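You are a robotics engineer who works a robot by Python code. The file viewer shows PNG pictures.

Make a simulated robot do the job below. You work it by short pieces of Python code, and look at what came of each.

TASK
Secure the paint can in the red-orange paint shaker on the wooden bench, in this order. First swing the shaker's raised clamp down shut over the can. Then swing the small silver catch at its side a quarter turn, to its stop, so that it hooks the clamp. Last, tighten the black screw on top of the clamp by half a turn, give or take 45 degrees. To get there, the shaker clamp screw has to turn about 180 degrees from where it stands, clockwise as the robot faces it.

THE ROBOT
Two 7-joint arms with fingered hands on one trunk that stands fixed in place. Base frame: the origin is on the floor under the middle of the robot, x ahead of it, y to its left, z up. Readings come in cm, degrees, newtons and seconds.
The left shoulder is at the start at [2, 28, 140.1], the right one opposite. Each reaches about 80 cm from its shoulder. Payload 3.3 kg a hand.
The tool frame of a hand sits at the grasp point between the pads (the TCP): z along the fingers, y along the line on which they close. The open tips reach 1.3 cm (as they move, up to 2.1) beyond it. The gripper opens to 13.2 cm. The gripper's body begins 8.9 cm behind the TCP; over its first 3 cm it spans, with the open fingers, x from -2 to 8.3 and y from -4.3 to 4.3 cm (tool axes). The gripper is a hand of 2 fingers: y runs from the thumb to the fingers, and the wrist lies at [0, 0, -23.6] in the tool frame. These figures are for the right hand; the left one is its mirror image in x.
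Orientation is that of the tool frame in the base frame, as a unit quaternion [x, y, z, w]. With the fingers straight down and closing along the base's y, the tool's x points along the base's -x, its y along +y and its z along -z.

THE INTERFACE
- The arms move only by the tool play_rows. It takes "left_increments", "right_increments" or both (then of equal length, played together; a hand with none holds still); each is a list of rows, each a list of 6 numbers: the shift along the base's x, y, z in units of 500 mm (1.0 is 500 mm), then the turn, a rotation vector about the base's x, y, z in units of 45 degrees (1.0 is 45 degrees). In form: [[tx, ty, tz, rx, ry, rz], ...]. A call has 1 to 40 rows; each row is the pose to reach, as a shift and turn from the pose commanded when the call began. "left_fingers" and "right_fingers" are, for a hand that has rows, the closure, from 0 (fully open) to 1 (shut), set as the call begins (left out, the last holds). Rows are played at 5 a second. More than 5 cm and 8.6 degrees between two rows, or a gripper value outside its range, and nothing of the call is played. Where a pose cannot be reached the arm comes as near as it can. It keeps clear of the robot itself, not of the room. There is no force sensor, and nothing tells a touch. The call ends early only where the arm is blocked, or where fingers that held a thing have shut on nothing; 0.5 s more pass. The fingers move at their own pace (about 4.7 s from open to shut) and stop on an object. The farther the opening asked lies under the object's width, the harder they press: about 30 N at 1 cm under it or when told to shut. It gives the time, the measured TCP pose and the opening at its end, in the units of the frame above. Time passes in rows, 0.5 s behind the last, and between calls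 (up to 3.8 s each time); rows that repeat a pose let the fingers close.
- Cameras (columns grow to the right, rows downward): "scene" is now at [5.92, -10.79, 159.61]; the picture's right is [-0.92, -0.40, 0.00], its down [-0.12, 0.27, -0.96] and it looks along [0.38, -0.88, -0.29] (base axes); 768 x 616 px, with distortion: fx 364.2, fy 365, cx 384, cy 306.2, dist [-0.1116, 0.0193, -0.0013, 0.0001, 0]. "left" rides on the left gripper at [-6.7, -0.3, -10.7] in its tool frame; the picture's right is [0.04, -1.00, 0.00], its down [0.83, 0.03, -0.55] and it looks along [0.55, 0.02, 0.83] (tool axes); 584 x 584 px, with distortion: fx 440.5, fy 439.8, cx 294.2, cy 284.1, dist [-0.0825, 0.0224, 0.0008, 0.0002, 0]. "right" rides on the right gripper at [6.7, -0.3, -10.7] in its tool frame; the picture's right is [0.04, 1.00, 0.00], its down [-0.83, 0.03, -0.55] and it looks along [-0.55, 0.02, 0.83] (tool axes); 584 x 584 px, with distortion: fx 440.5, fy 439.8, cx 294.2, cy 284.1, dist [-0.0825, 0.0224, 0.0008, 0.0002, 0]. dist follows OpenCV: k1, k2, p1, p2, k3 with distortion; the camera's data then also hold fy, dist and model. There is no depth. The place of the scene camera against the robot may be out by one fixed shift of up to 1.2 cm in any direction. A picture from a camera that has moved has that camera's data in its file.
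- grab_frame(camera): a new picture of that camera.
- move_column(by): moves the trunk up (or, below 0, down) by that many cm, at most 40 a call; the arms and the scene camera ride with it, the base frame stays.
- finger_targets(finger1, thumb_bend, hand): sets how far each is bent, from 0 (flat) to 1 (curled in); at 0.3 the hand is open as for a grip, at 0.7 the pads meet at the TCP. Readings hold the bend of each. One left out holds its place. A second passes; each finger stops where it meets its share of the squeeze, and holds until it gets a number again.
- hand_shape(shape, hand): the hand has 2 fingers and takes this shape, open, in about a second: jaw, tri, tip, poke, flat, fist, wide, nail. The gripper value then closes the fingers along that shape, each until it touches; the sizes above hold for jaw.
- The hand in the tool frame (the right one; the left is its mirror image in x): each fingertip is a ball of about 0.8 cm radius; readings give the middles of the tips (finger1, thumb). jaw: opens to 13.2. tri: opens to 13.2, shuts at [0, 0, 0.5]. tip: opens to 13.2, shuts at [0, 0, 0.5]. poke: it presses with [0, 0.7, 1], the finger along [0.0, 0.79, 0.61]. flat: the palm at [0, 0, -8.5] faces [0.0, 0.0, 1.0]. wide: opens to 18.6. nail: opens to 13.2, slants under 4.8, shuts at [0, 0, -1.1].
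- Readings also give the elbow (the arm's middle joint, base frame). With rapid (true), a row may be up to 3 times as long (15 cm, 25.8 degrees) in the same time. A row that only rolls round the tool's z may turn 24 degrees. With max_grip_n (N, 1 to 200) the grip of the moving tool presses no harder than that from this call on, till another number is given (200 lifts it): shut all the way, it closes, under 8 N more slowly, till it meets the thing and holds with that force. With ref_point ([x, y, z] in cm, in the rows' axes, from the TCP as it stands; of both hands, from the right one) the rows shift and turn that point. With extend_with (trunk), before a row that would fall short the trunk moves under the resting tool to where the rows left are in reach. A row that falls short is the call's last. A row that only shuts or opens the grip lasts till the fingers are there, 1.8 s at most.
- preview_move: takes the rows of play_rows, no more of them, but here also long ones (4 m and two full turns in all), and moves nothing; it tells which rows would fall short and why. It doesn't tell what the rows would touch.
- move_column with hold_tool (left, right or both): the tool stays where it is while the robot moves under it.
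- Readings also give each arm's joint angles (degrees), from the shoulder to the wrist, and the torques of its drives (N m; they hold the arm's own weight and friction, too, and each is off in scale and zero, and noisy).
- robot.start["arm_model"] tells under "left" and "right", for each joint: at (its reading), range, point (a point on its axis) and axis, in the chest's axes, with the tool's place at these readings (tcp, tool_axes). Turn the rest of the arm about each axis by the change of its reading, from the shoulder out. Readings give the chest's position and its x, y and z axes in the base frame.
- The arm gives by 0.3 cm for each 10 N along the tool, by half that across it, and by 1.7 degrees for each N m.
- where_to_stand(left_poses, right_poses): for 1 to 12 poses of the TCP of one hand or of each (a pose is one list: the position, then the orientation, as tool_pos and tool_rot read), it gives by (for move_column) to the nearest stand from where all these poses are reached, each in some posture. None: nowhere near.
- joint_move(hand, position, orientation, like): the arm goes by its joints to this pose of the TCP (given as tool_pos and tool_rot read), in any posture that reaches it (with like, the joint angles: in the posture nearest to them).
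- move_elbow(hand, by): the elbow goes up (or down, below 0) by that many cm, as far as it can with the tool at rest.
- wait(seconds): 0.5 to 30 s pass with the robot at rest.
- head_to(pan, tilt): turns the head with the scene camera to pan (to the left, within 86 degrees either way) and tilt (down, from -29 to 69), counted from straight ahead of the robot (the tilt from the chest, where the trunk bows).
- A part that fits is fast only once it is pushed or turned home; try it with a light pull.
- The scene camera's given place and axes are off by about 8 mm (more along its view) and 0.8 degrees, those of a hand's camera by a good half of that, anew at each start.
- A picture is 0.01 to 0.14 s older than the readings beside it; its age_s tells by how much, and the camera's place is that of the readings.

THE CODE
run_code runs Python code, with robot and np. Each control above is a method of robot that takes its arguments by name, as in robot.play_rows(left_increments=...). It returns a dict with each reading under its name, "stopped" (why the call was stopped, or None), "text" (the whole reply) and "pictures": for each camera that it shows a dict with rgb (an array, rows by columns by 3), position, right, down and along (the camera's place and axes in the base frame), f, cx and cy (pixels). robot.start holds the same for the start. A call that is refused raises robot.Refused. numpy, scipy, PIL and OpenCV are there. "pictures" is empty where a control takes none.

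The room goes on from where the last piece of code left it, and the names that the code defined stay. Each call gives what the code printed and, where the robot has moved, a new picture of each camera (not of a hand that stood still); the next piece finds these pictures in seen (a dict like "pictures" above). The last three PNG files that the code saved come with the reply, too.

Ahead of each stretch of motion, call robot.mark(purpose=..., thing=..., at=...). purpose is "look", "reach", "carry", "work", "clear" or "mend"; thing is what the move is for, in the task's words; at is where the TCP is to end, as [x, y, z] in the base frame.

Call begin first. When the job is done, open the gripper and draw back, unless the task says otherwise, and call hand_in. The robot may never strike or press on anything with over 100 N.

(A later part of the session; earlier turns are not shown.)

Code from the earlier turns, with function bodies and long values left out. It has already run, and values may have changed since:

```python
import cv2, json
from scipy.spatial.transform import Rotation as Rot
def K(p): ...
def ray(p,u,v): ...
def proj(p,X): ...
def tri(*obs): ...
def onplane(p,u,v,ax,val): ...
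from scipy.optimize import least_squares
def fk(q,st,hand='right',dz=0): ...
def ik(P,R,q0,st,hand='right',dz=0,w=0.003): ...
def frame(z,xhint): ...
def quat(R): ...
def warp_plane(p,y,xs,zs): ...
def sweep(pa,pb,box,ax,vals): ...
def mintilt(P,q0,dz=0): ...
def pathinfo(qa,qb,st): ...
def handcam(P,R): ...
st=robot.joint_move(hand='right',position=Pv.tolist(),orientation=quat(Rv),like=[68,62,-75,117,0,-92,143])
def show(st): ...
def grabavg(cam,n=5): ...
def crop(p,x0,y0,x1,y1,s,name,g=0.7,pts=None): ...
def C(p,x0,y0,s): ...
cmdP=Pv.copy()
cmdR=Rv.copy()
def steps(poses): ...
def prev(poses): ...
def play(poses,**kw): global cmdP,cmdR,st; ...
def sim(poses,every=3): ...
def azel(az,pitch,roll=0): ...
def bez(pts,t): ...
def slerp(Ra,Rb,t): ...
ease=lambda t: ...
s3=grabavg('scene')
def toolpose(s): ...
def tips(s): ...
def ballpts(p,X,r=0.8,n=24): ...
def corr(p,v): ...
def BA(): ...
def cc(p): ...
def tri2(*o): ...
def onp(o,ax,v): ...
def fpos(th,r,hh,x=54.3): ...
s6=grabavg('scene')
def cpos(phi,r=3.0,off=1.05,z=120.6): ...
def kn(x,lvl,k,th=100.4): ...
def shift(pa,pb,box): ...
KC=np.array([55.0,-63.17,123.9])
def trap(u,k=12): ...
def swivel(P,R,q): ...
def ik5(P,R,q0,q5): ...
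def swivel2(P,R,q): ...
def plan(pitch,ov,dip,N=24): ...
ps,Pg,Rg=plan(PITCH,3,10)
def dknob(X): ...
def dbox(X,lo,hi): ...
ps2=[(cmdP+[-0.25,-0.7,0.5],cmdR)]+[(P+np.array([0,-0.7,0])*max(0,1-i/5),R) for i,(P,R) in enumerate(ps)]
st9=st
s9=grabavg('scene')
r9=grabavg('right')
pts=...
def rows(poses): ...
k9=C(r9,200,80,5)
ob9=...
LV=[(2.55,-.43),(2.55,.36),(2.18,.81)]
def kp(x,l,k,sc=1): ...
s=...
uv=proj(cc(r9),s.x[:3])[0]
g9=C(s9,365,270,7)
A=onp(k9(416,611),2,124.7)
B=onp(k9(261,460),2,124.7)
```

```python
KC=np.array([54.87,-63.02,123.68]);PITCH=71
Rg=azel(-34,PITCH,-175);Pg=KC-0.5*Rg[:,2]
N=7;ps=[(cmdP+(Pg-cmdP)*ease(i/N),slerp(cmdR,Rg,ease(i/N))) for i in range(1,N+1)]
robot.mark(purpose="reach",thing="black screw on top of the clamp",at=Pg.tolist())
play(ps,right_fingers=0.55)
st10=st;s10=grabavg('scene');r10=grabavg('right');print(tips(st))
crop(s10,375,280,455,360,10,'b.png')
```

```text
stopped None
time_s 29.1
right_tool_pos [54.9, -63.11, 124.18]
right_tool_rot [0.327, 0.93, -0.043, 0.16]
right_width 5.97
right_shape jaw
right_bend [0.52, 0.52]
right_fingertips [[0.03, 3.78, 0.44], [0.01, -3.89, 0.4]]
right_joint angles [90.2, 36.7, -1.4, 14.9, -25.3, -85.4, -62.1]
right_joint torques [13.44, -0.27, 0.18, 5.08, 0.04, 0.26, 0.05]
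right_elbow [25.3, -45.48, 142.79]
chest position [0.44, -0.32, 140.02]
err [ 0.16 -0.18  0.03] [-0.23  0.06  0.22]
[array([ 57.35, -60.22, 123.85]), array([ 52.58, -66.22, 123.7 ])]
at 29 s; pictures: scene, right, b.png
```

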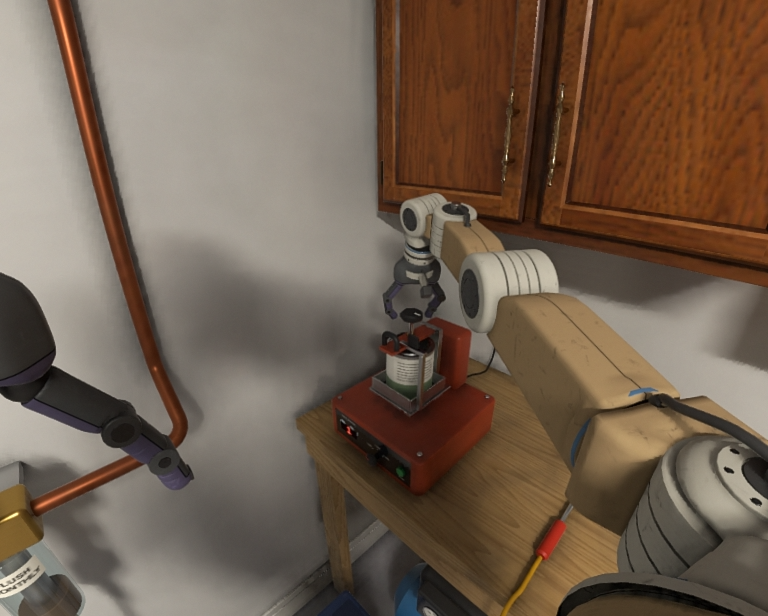

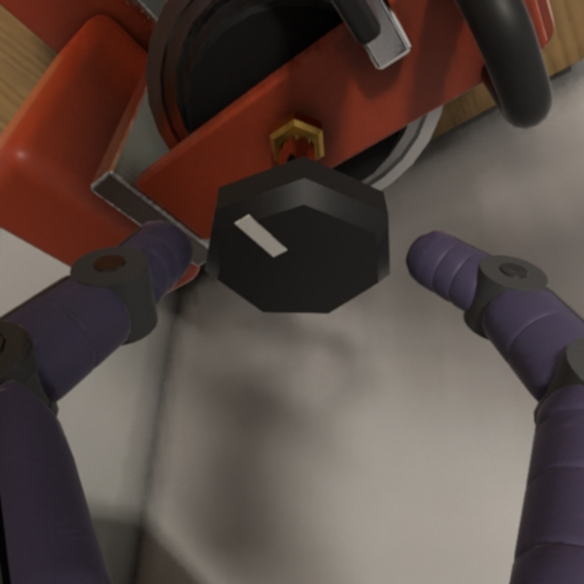

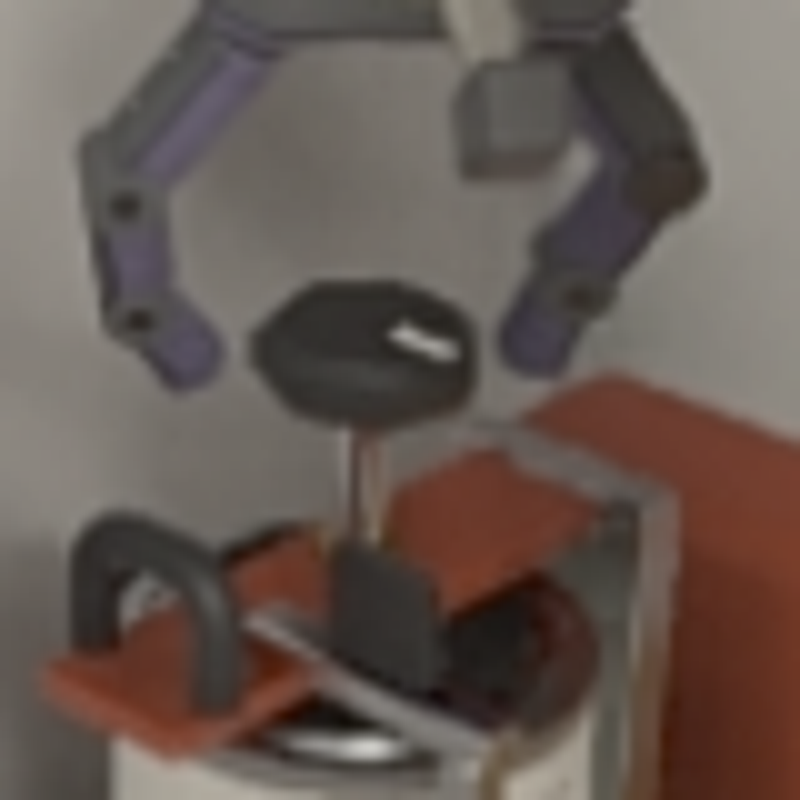

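```python
Pg2=Pg+np.array([-0.2,0.16,-0.15])
robot.mark(purpose="reach",thing="black screw on top of the clamp",at=Pg2.tolist())
play([(Pg2,Rg)]*3,right_fingers=1.0,max_grip_n=14)
st11=st;s11=grabavg('scene');r11=grabavg('right');print(tips(st))
crop(s11,375,280,455,360,10,'b.png')
```

```text
stopped None
time_s 30.2
right_tool_pos [54.76, -63.06, 124.09]
right_tool_rot [0.329, 0.93, -0.043, 0.159]
right_width 4.53
right_shape jaw
right_bend [0.57, 0.55]
right_fingertips [[-0.02, 2.89, 0.49], [0.07, -3.16, 0.42]]
right_joint angles [89.1, 37.3, -0.6, 16.6, -31.1, -86.0, -56.9]
right_joint torques [13.66, 0.19, 0.75, 5.07, -0.02, 0.22, 0.03]
right_elbow [24.95, -45.58, 142.63]
chest position [0.46, -0.35, 140.02]
err [ 0.22 -0.29  0.09] [-0.15  0.15  0.  ]
[array([ 56.71, -60.91, 123.7 ]), array([ 52.84, -65.56, 123.59])]
at 30 s; pictures: scene, right, b.png
```

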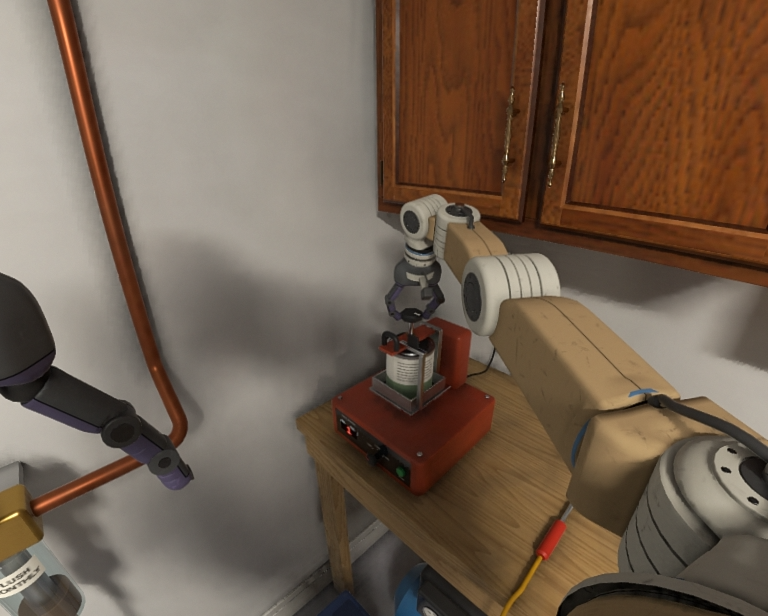

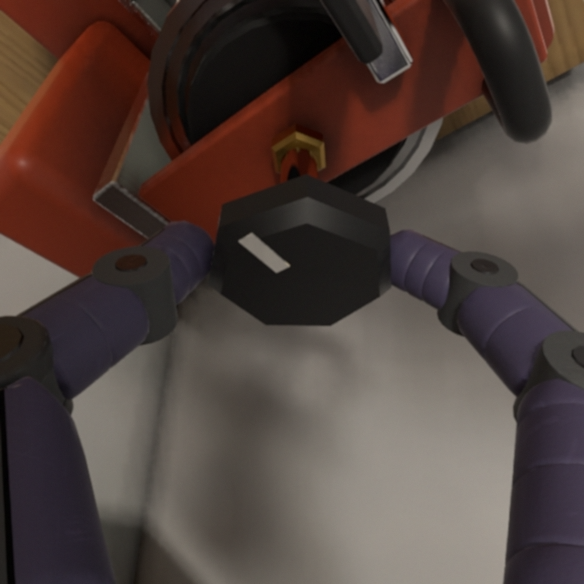

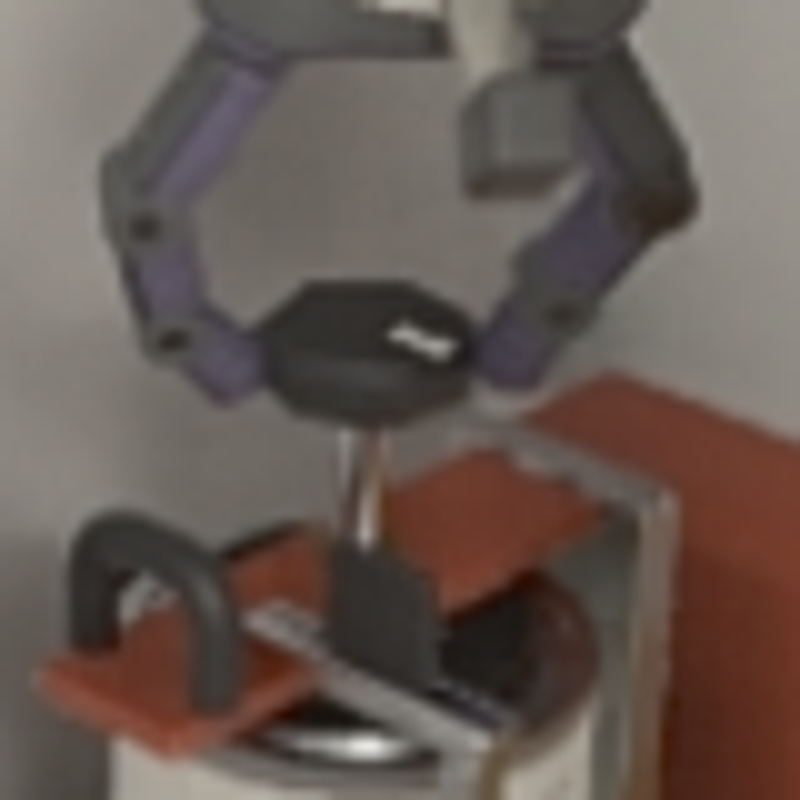

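```python
N=24;ps=[(Pg2+np.array([0.08,-0.06,0])*min(1,i/6),azel(-34,PITCH,-175+182*trap(i/N))) for i in range(1,N+1)]
t=robot.preview_move(right_increments=rows(ps))['text'];print(steps(ps),t)
assert t.startswith('every row')
robot.mark(purpose="work",thing="black screw on top of the clamp",at=ps[-1][0].tolist())
play(ps)
st12=st;s12=grabavg('scene');r12=grabavg('right');print(tips(st))
crop(s12,375,280,455,360,10,'b.png')
```

```text
(np.float64(0.01666666666666714), np.float64(8.617424242424299)) every row is in reach
right fingertips at the last pose, as now bent (base frame): [[52.9, -65.1, 123.4], [56.8, -60.5, 123.8]]
stopped None
time_s 35.5
right_tool_pos [54.79, -63.36, 124.1]
right_tool_rot [0.923, -0.345, 0.163, 0.043]
right_width 4.14
right_shape jaw
right_bend [0.58, 0.58]
right_fingertips [[-0.02, 2.89, 0.49], [0.02, -2.85, 0.37]]
right_joint angles [87.9, 29.8, 0.4, 19.0, 29.5, -87.2, 71.7]
right_joint torques [13.46, -4.18, 0.92, 4.09, -0.16, -1.42, 0.23]
right_elbow [27.39, -42.61, 141.84]
chest position [0.61, -0.47, 140.05]
err [ 0.17 -0.53  0.1 ] [-0.58 -0.1  -0.06]
[array([ 53.03, -65.63, 123.54]), array([ 56.76, -61.28, 123.85])]
at 36 s; pictures: scene, right, b.png
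```

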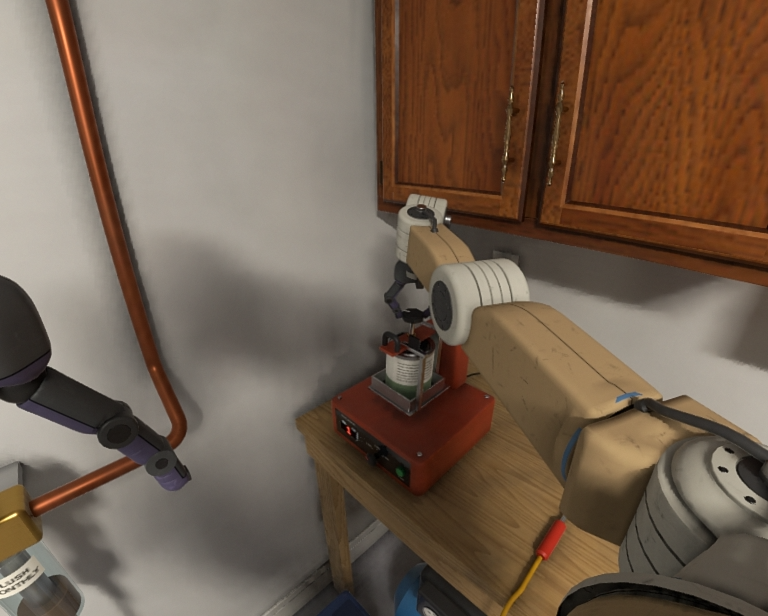

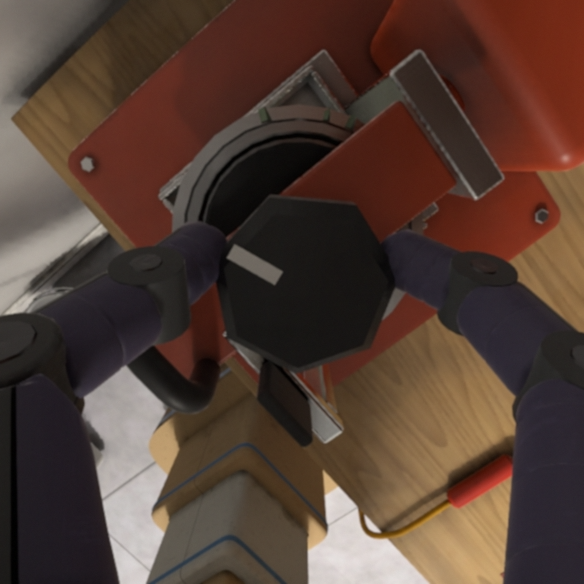

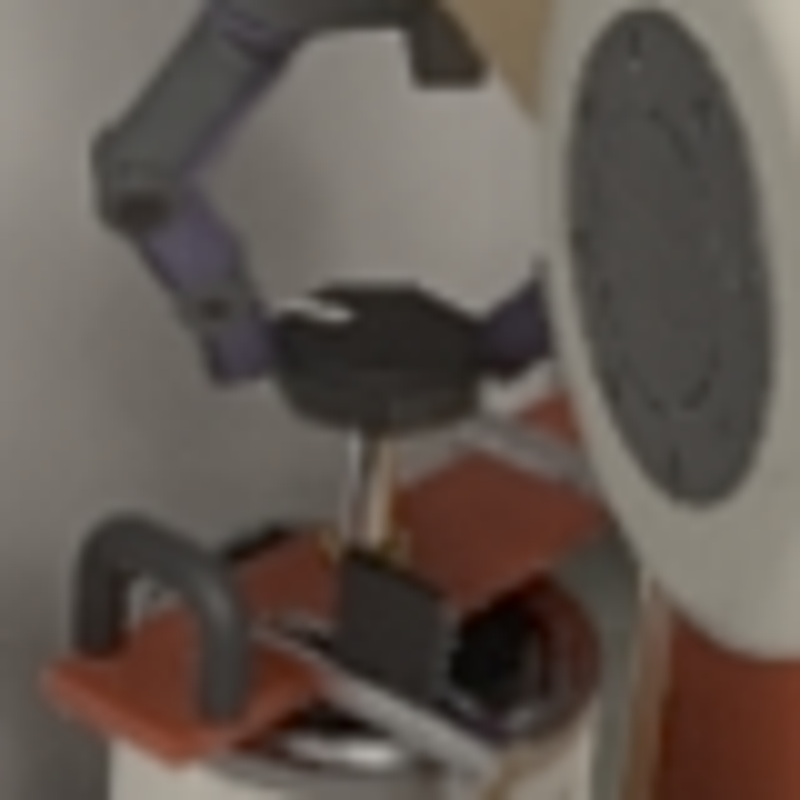

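```python
A=onp((r12,279.5,278),2,124.5);B=onp((r12,231,252),2,124.5);ang=np.degrees(np.arctan2(*(B-A)[[1,0]]));print('mark',A,B,ang,'turned',178.5-ang)
A=onp((r12,324,443),2,119.05);B=onp((r12,223,335),2,119.05);print('catch',A,B,np.degrees(np.arctan2(*(B-A)[[1,0]])))
crop(r12,180,180,420,460,4,'a.png',g=0.55)
```

```text
mark [ 54.86 -62.76 124.5 ] [ 56.16 -62.22 124.5 ] 22.3725655276028 turned 156.1274344723972
catch [ 47.17 -58.56 119.05] [ 53.6  -58.43 119.05] 1.123395946229004
at 36 s; pictures: a.png
```

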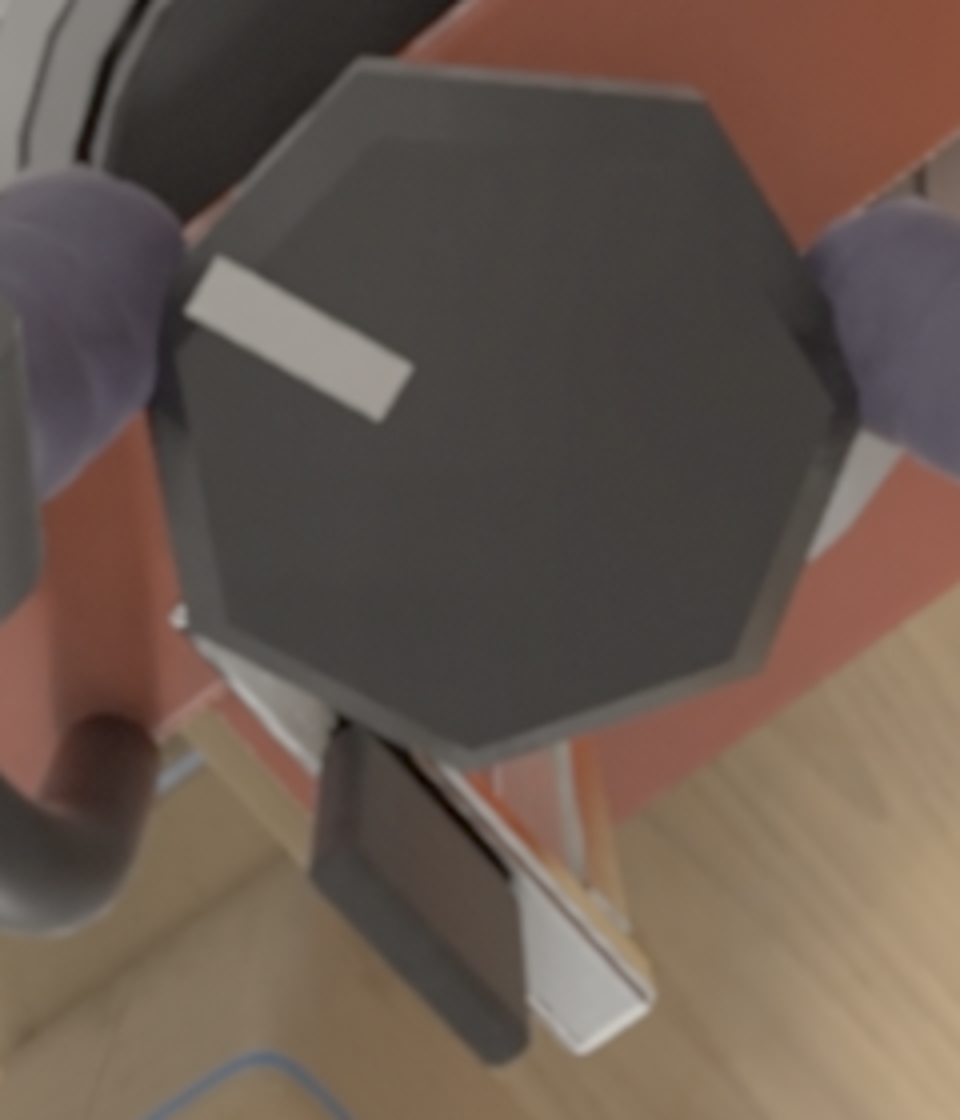

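```python
P_=cmdP.copy();N=5
ps=[(P_+np.array([-0.2,0.08,-0.08])*i/N,azel(-34,PITCH,7+25*ease(i/N))) for i in range(1,N+1)]
t=robot.preview_move(right_increments=rows(ps))['text'];print(steps(ps),t)
assert t.startswith('every row')
robot.mark(purpose="work",thing="black screw on top of the clamp",at=ps[-1][0].tolist())
play(ps)
st13=st;s13=grabavg('scene');r13=grabavg('right');print(tips(st))
def mark(p,box,z=124.5):
    g=np.asarray(p['rgb']).mean(2);n,lab,sta,cen=cv2.connectedComponentsWithStats((g>85).astype(np.uint8))
    for i in range(1,n):
        if 150<sta[i,4]<1500 and box[0]<cen[i,0]<box[2] and box[1]<cen[i,1]<box[3]:
            vs,us=np.nonzero(lab==i);q=cc(p);X=np.array([onplane(q,u,v,2,z) for u,v in zip(us[::2],vs[::2])])[:,:2]
            m=X.mean(0);v=np.linalg.svd(X-m)[2][0];v=v if v@(m-KC[:2])>0 else -v
            print(cen[i],m,'angle',np.degrees(np.arctan2(v[1],v[0])))
mark(r9,(230,150,370,250));mark(r12,(230,210,370,350));mark(r13,(230,210,370,350))
```

```text
(np.float64(0.04595650117231092), np.float64(7.725424859373685)) every row is in reach
right fingertips at the last pose, as now bent (base frame): [[52.0, -64.1, 123.0], [57.0, -61.7, 124.0]]
stopped None
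time_s 37.0
right_tool_pos [54.57, -63.48, 124.29]
right_tool_rot [0.826, -0.538, 0.166, 0.011]
right_width 4.25
right_shape jaw
right_bend [0.57, 0.58]
right_fingertips [[-0.02, 3.01, 0.47], [0.02, -2.69, 0.4]]
right_joint angles [88.3, 29.6, -0.5, 18.6, 31.1, -87.5, 95.6]
right_joint torques [12.77, -7.43, 2.35, 2.92, -0.46, -2.78, 0.26]
right_elbow [27.33, -42.49, 142.01]
chest position [0.43, -0.62, 139.97]
err [ 0.15 -0.73  0.37] [-0.81  0.38 -0.3 ]
[array([ 52.  , -64.82, 123.36]), array([ 57.08, -62.45, 124.35])]
[266.96 186.36] [ 53.34 -62.99] angle 178.17645170851014
[254.18 264.1 ] [ 55.55 -62.48] angle 20.92017384246317
[254.26 258.59] [ 55.52 -63.05] angle -4.01870794449395
at 37 s; pictures: scene, right
```

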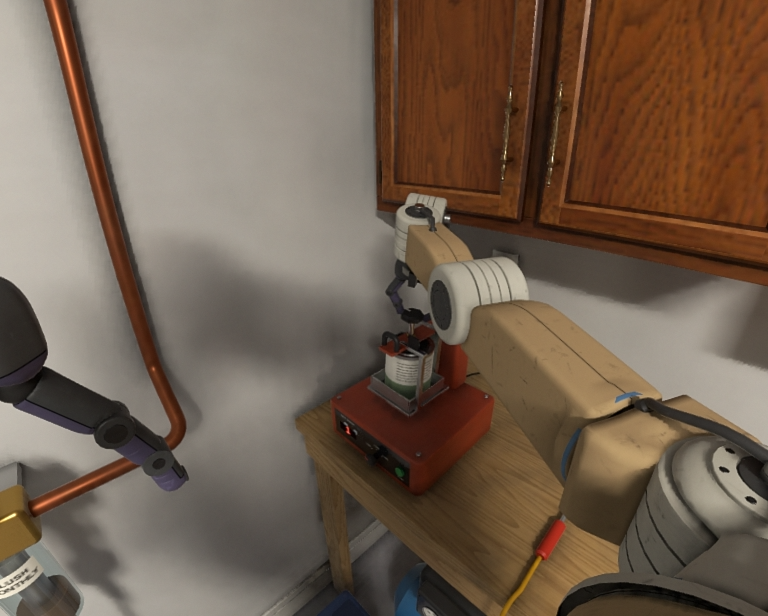

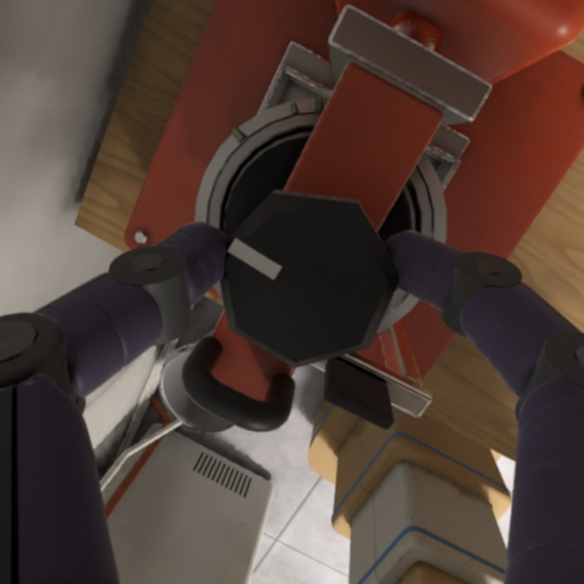

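```python
Pa=cmdP+np.array([0.15,-0.45,0.25]);Pe=np.array([46.5,-56,135.]);N=10
back=[(bez([Pa,Pa-6*cmdR[:,2],Pe],ease(i/N)),azel(-34,PITCH-(PITCH-54)*ease(i/N)**1.5,32)) for i in range(1,N+1)]
ps=[((cmdP+Pa)/2,cmdR),(Pa,cmdR),(Pa,cmdR),(Pa,cmdR),(Pa,cmdR),(Pa,cmdR)]+back
t=robot.preview_move(right_increments=rows(ps))['text'];print(steps(ps),t)
assert t.startswith('every row')
robot.mark(purpose="clear",thing="black screw on top of the clamp",at=Pe.tolist())
play([(Pa,cmdR)]*2,right_fingers=0.45)
assert st['right_width']>6
play(back,right_fingers=0.0)
st14=st;s14=grabavg('scene');r14=grabavg('right')
crop(r14,150,0,480,300,3,'a.png',g=0.6)
```

```text
(np.float64(2.4755538337775174), np.float64(3.023535207635617)) right hand would fall short: row 12, 13, 14, 15, 16 (row 12: joint 6 at its end (1 is at the shoulder); short by 0.6 cm and 1.0 degrees; another posture of the arm reaches the last pose; with extend_with the robot looks for a place from which the rows are in reach)
right fingertips at the last pose, as now bent (base frame): [[44.2, -57.6, 133.7], [48.9, -54.9, 135.5]]
Traceback (most recent call last):
  File "code55", line 6, in <module>
    assert t.startswith('every row')
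           ~~~~~~~~~~~~^^^^^^^^^^^^^
AssertionError
at 37 s; pictures: scene
```

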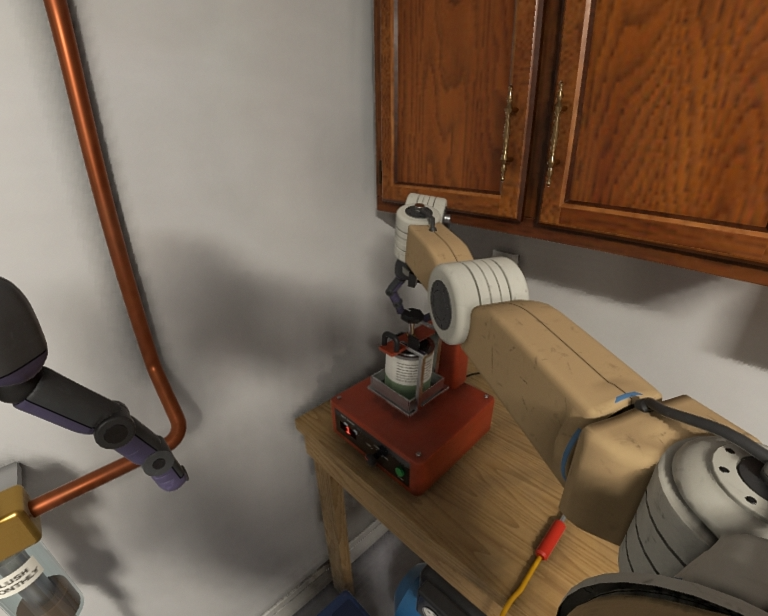

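```python
def mkback(Pe,pe,az=-34,N=11):
    return [(bez([Pa,Pa-6*cmdR[:,2],np.array(Pe,float)],ease(i/N)),azel(-34+(az+34)*ease(i/N),PITCH-(PITCH-pe)*ease(i/N),32-10*ease(i/N))) for i in range(1,N+1)]
for Pe,pe,az in[([48,-56,133],42,-34),([50,-53,133.5],48,-36),([51,-53,134],50,-38)]:
    back=mkback(Pe,pe,az);prev([(Pa,cmdR)]+back);sim(back,every=5)
    print(proj(handcam(*back[-1]),[KC,[48,-59,119]]))
```

```text
steps (np.float64(1.9120152612130643), np.float64(4.3655102908655845)) 12
every row is in reach
right fingertips at the last pose, as now bent (base frame): [[46.1, -58.1, 131.8], [50.2, -54.5, 133.5]]
0 [ 88.  30.   1.  19.  31. -87.  95.] 0.0 elb [ 28. -43. 142.] wr [ 48. -59. 147.] cam [ 54. -67. 136.]
5 [  63.   37.  -11.   74.   56. -112.   81.] 0.01 elb [ 24. -46. 132.] wr [ 40. -53. 149.] cam [ 49. -62. 142.]
10 [  46.   33.    7.  109.   21. -114.  108.] 0.03 elb [ 21. -45. 125.] wr [ 33. -46. 149.] cam [ 44. -56. 145.]
[[331.25 138.5 ]
 [386.62 290.46]]
steps (np.float64(2.183801699506446), np.float64(3.4816324089220267)) 12
right hand would fall short: row 10, 11, 12 (row 10: joint 6 at its end (1 is at the shoulder); short by 1.4 cm and 2.0 degrees; another posture of the arm reaches the last pose; with extend_with the robot looks for a place from which the rows are in reach)
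right fingertips at the last pose, as now bent (base frame): [[47.9, -55.0, 132.4], [52.3, -51.6, 133.9]]
0 [ 88.  30.   1.  19.  31. -87.  95.] 0.0 elb [ 28. -43. 142.] wr [ 48. -59. 147.] cam [ 54. -67. 136.]
5 [  68.   36.  -15.   68.   55. -114.   83.] 0.01 elb [ 25. -45. 133.] wr [ 42. -52. 150.] cam [ 50. -61. 142.]
10 [  53.   26.    8.  100.   -0. -114.  125.] 1.8 elb [ 24. -42. 126.] wr [ 38. -44. 150.] cam [ 47. -53. 146.]
[[382.74  94.05]
 [436.65 247.14]]
steps (np.float64(2.186492062988451), np.float64(3.141701669179706)) 12
right hand would fall short: row 10, 11, 12 (row 10: joint 6 at its end (1 is at the shoulder); short by 1.5 cm and 2.0 degrees; another posture of the arm reaches the last pose; with extend_with the robot looks for a place from which the rows are in reach)
right fingertips at the last pose, as now bent (base frame): [[48.9, -54.9, 132.9], [53.3, -51.7, 134.4]]
0 [ 88.  30.   1.  19.  30. -87.  96.] 0.0 elb [ 28. -43. 142.] wr [ 48. -59. 147.] cam [ 54. -67. 136.]
5 [  70.   36.  -16.   65.   55. -113.   84.] 0.01 elb [ 26. -45. 134.] wr [ 43. -52. 150.] cam [ 51. -61. 142.]
10 [  57.   27.    5.   94.    0. -114.  128.] 1.93 elb [ 25. -42. 128.] wr [ 40. -44. 151.] cam [ 48. -54. 146.]
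[[389.2   98.18]
 [445.2  246.83]]
at 37 s; pictures: scene
```

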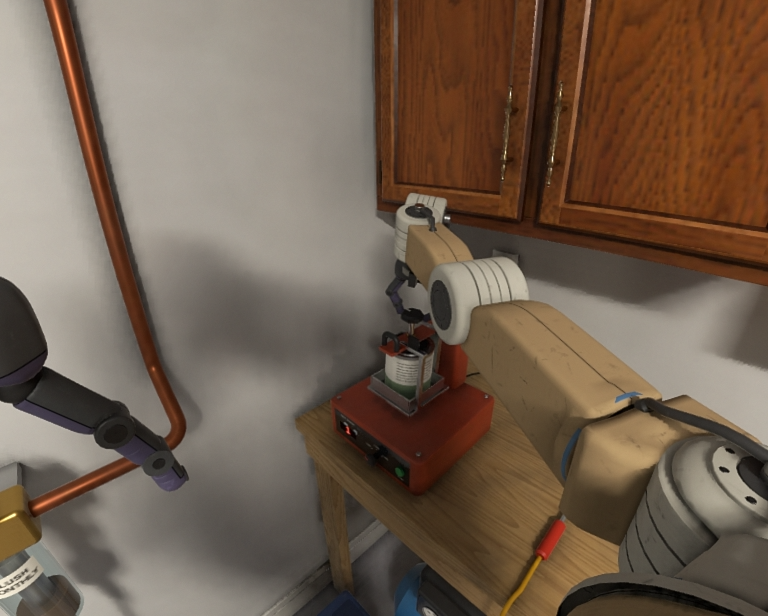

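```python
back=mkback([48,-56,133.5],37,-34)
t=robot.preview_move(right_increments=rows([(Pa,cmdR)]+back))['text'];print(t)
assert t.startswith('every row')
robot.mark(purpose="clear",thing="black screw on top of the clamp",at=back[-1][0].tolist())
play([(Pa,cmdR)]*3,right_fingers=0.45)
assert st['right_width']>6
play(back,right_fingers=0.0)
st14=st;s14=grabavg('scene');r14=grabavg('right')
crop(r14,150,60,480,360,3,'a.png',g=0.6)
```

```text
every row is in reach
right fingertips at the last pose, as now bent (base frame): [[46.2, -58.2, 132.3], [50.2, -54.5, 134.1]]
stopped None
time_s 38.1
right_tool_pos [54.8, -63.43, 124.22]
right_tool_rot [0.827, -0.537, 0.163, 0.005]
right_width 7.35
right_shape jaw
right_bend [0.48, 0.48]
right_fingertips [[0.04, 4.51, 0.48], [-0.02, -4.51, 0.58]]
right_joint angles [89.9, 30.6, 0.5, 15.5, 25.1, -85.9, 100.1]
right_joint torques [13.96, -0.16, -0.25, 5.05, -0.13, 0.28, -0.03]
right_elbow [26.85, -42.81, 142.99]
chest position [0.46, -0.36, 139.91]
err [ 0.23 -0.23  0.05] [-0.08  0.32 -0.04]
stopped None
time_s 40.8
right_tool_pos [47.87, -56.14, 133.45]
right_tool_rot [0.79, -0.42, 0.444, 0.048]
right_width 13.01
right_shape jaw
right_bend [0.3, 0.31]
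right_fingertips [[0.01, 7.41, 0.51], [-0.01, -7.39, 0.43]]
right_joint angles [47.8, 50.8, -19.1, 110.1, 64.0, -115.4, 93.2]
right_joint torques [9.57, 5.27, 4.25, 1.96, -0.08, 0.74, 0.01]
right_elbow [18.09, -49.99, 129.03]
chest position [0.49, -0.32, 140.0]
err [-0.13 -0.14 -0.05] [-0.14  0.03 -0.06]
at 41 s; pictures: scene, right, a.png
```

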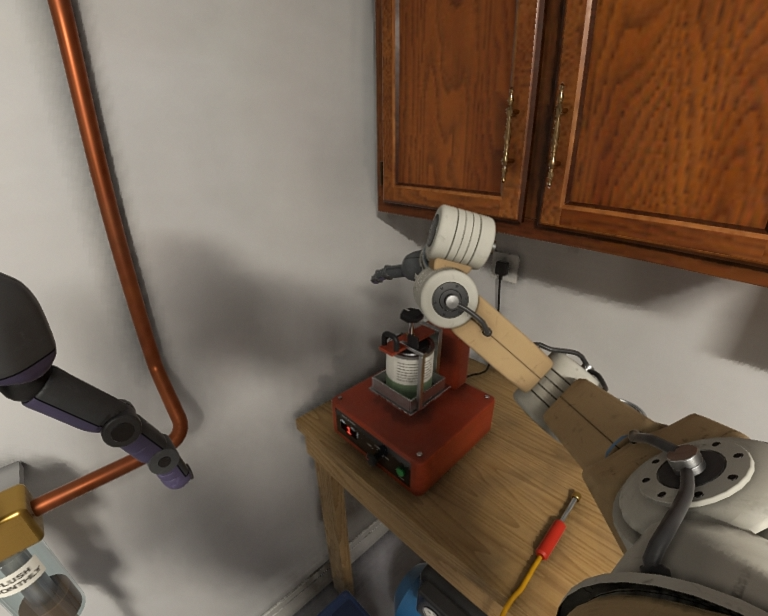

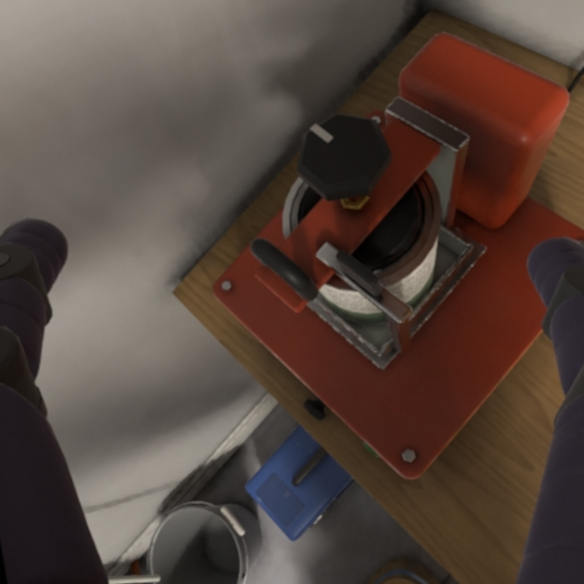

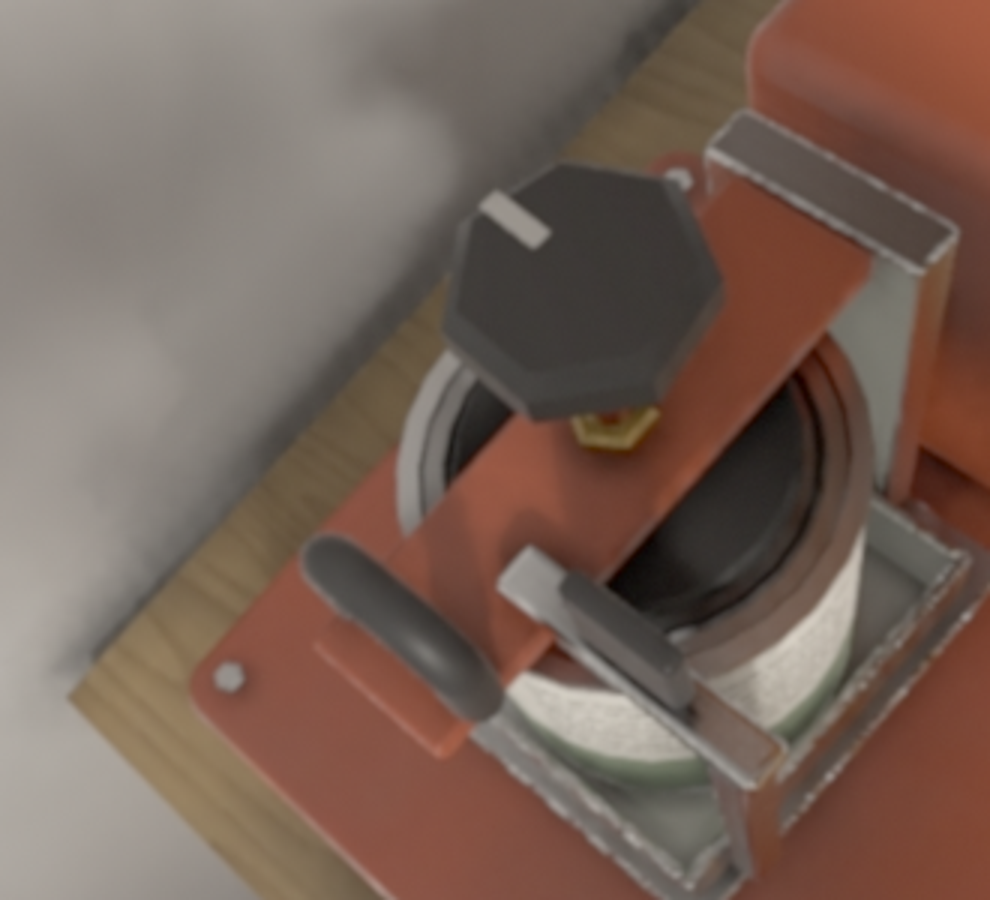

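```python
k=C(r14,150,60,3)
def ang(p1,p2,z): A=onp(k(*p1),2,z);B=onp(k(*p2),2,z);return round(float(np.degrees(np.arctan2(*(B-A)[[1,0]]))),1)
print('mark',ang((543,240),(488,198),124.6),'catch',ang((753,787),(499,582),119.05),'back plate',ang((921,269),(708,150),118.3),'clamp tip',ang((443,757),(313,648),118.2))
print('body shift px',shift(s3,s14,(330,400,420,490)),'clamp shift px',shift(s6,s14,(376,330,396,356)))
```

```text
mark -4.7 catch -0.4 back plate 0.3 clamp tip 1.4
body shift px (array([ 0.11, -0.12]), 0.97) clamp shift px (array([ 0.62, -0.11]), 0.966)
at 41 s; pictures: none, as the robot has not moved
```

Request:
hand_in()

```text
Handed in.
```

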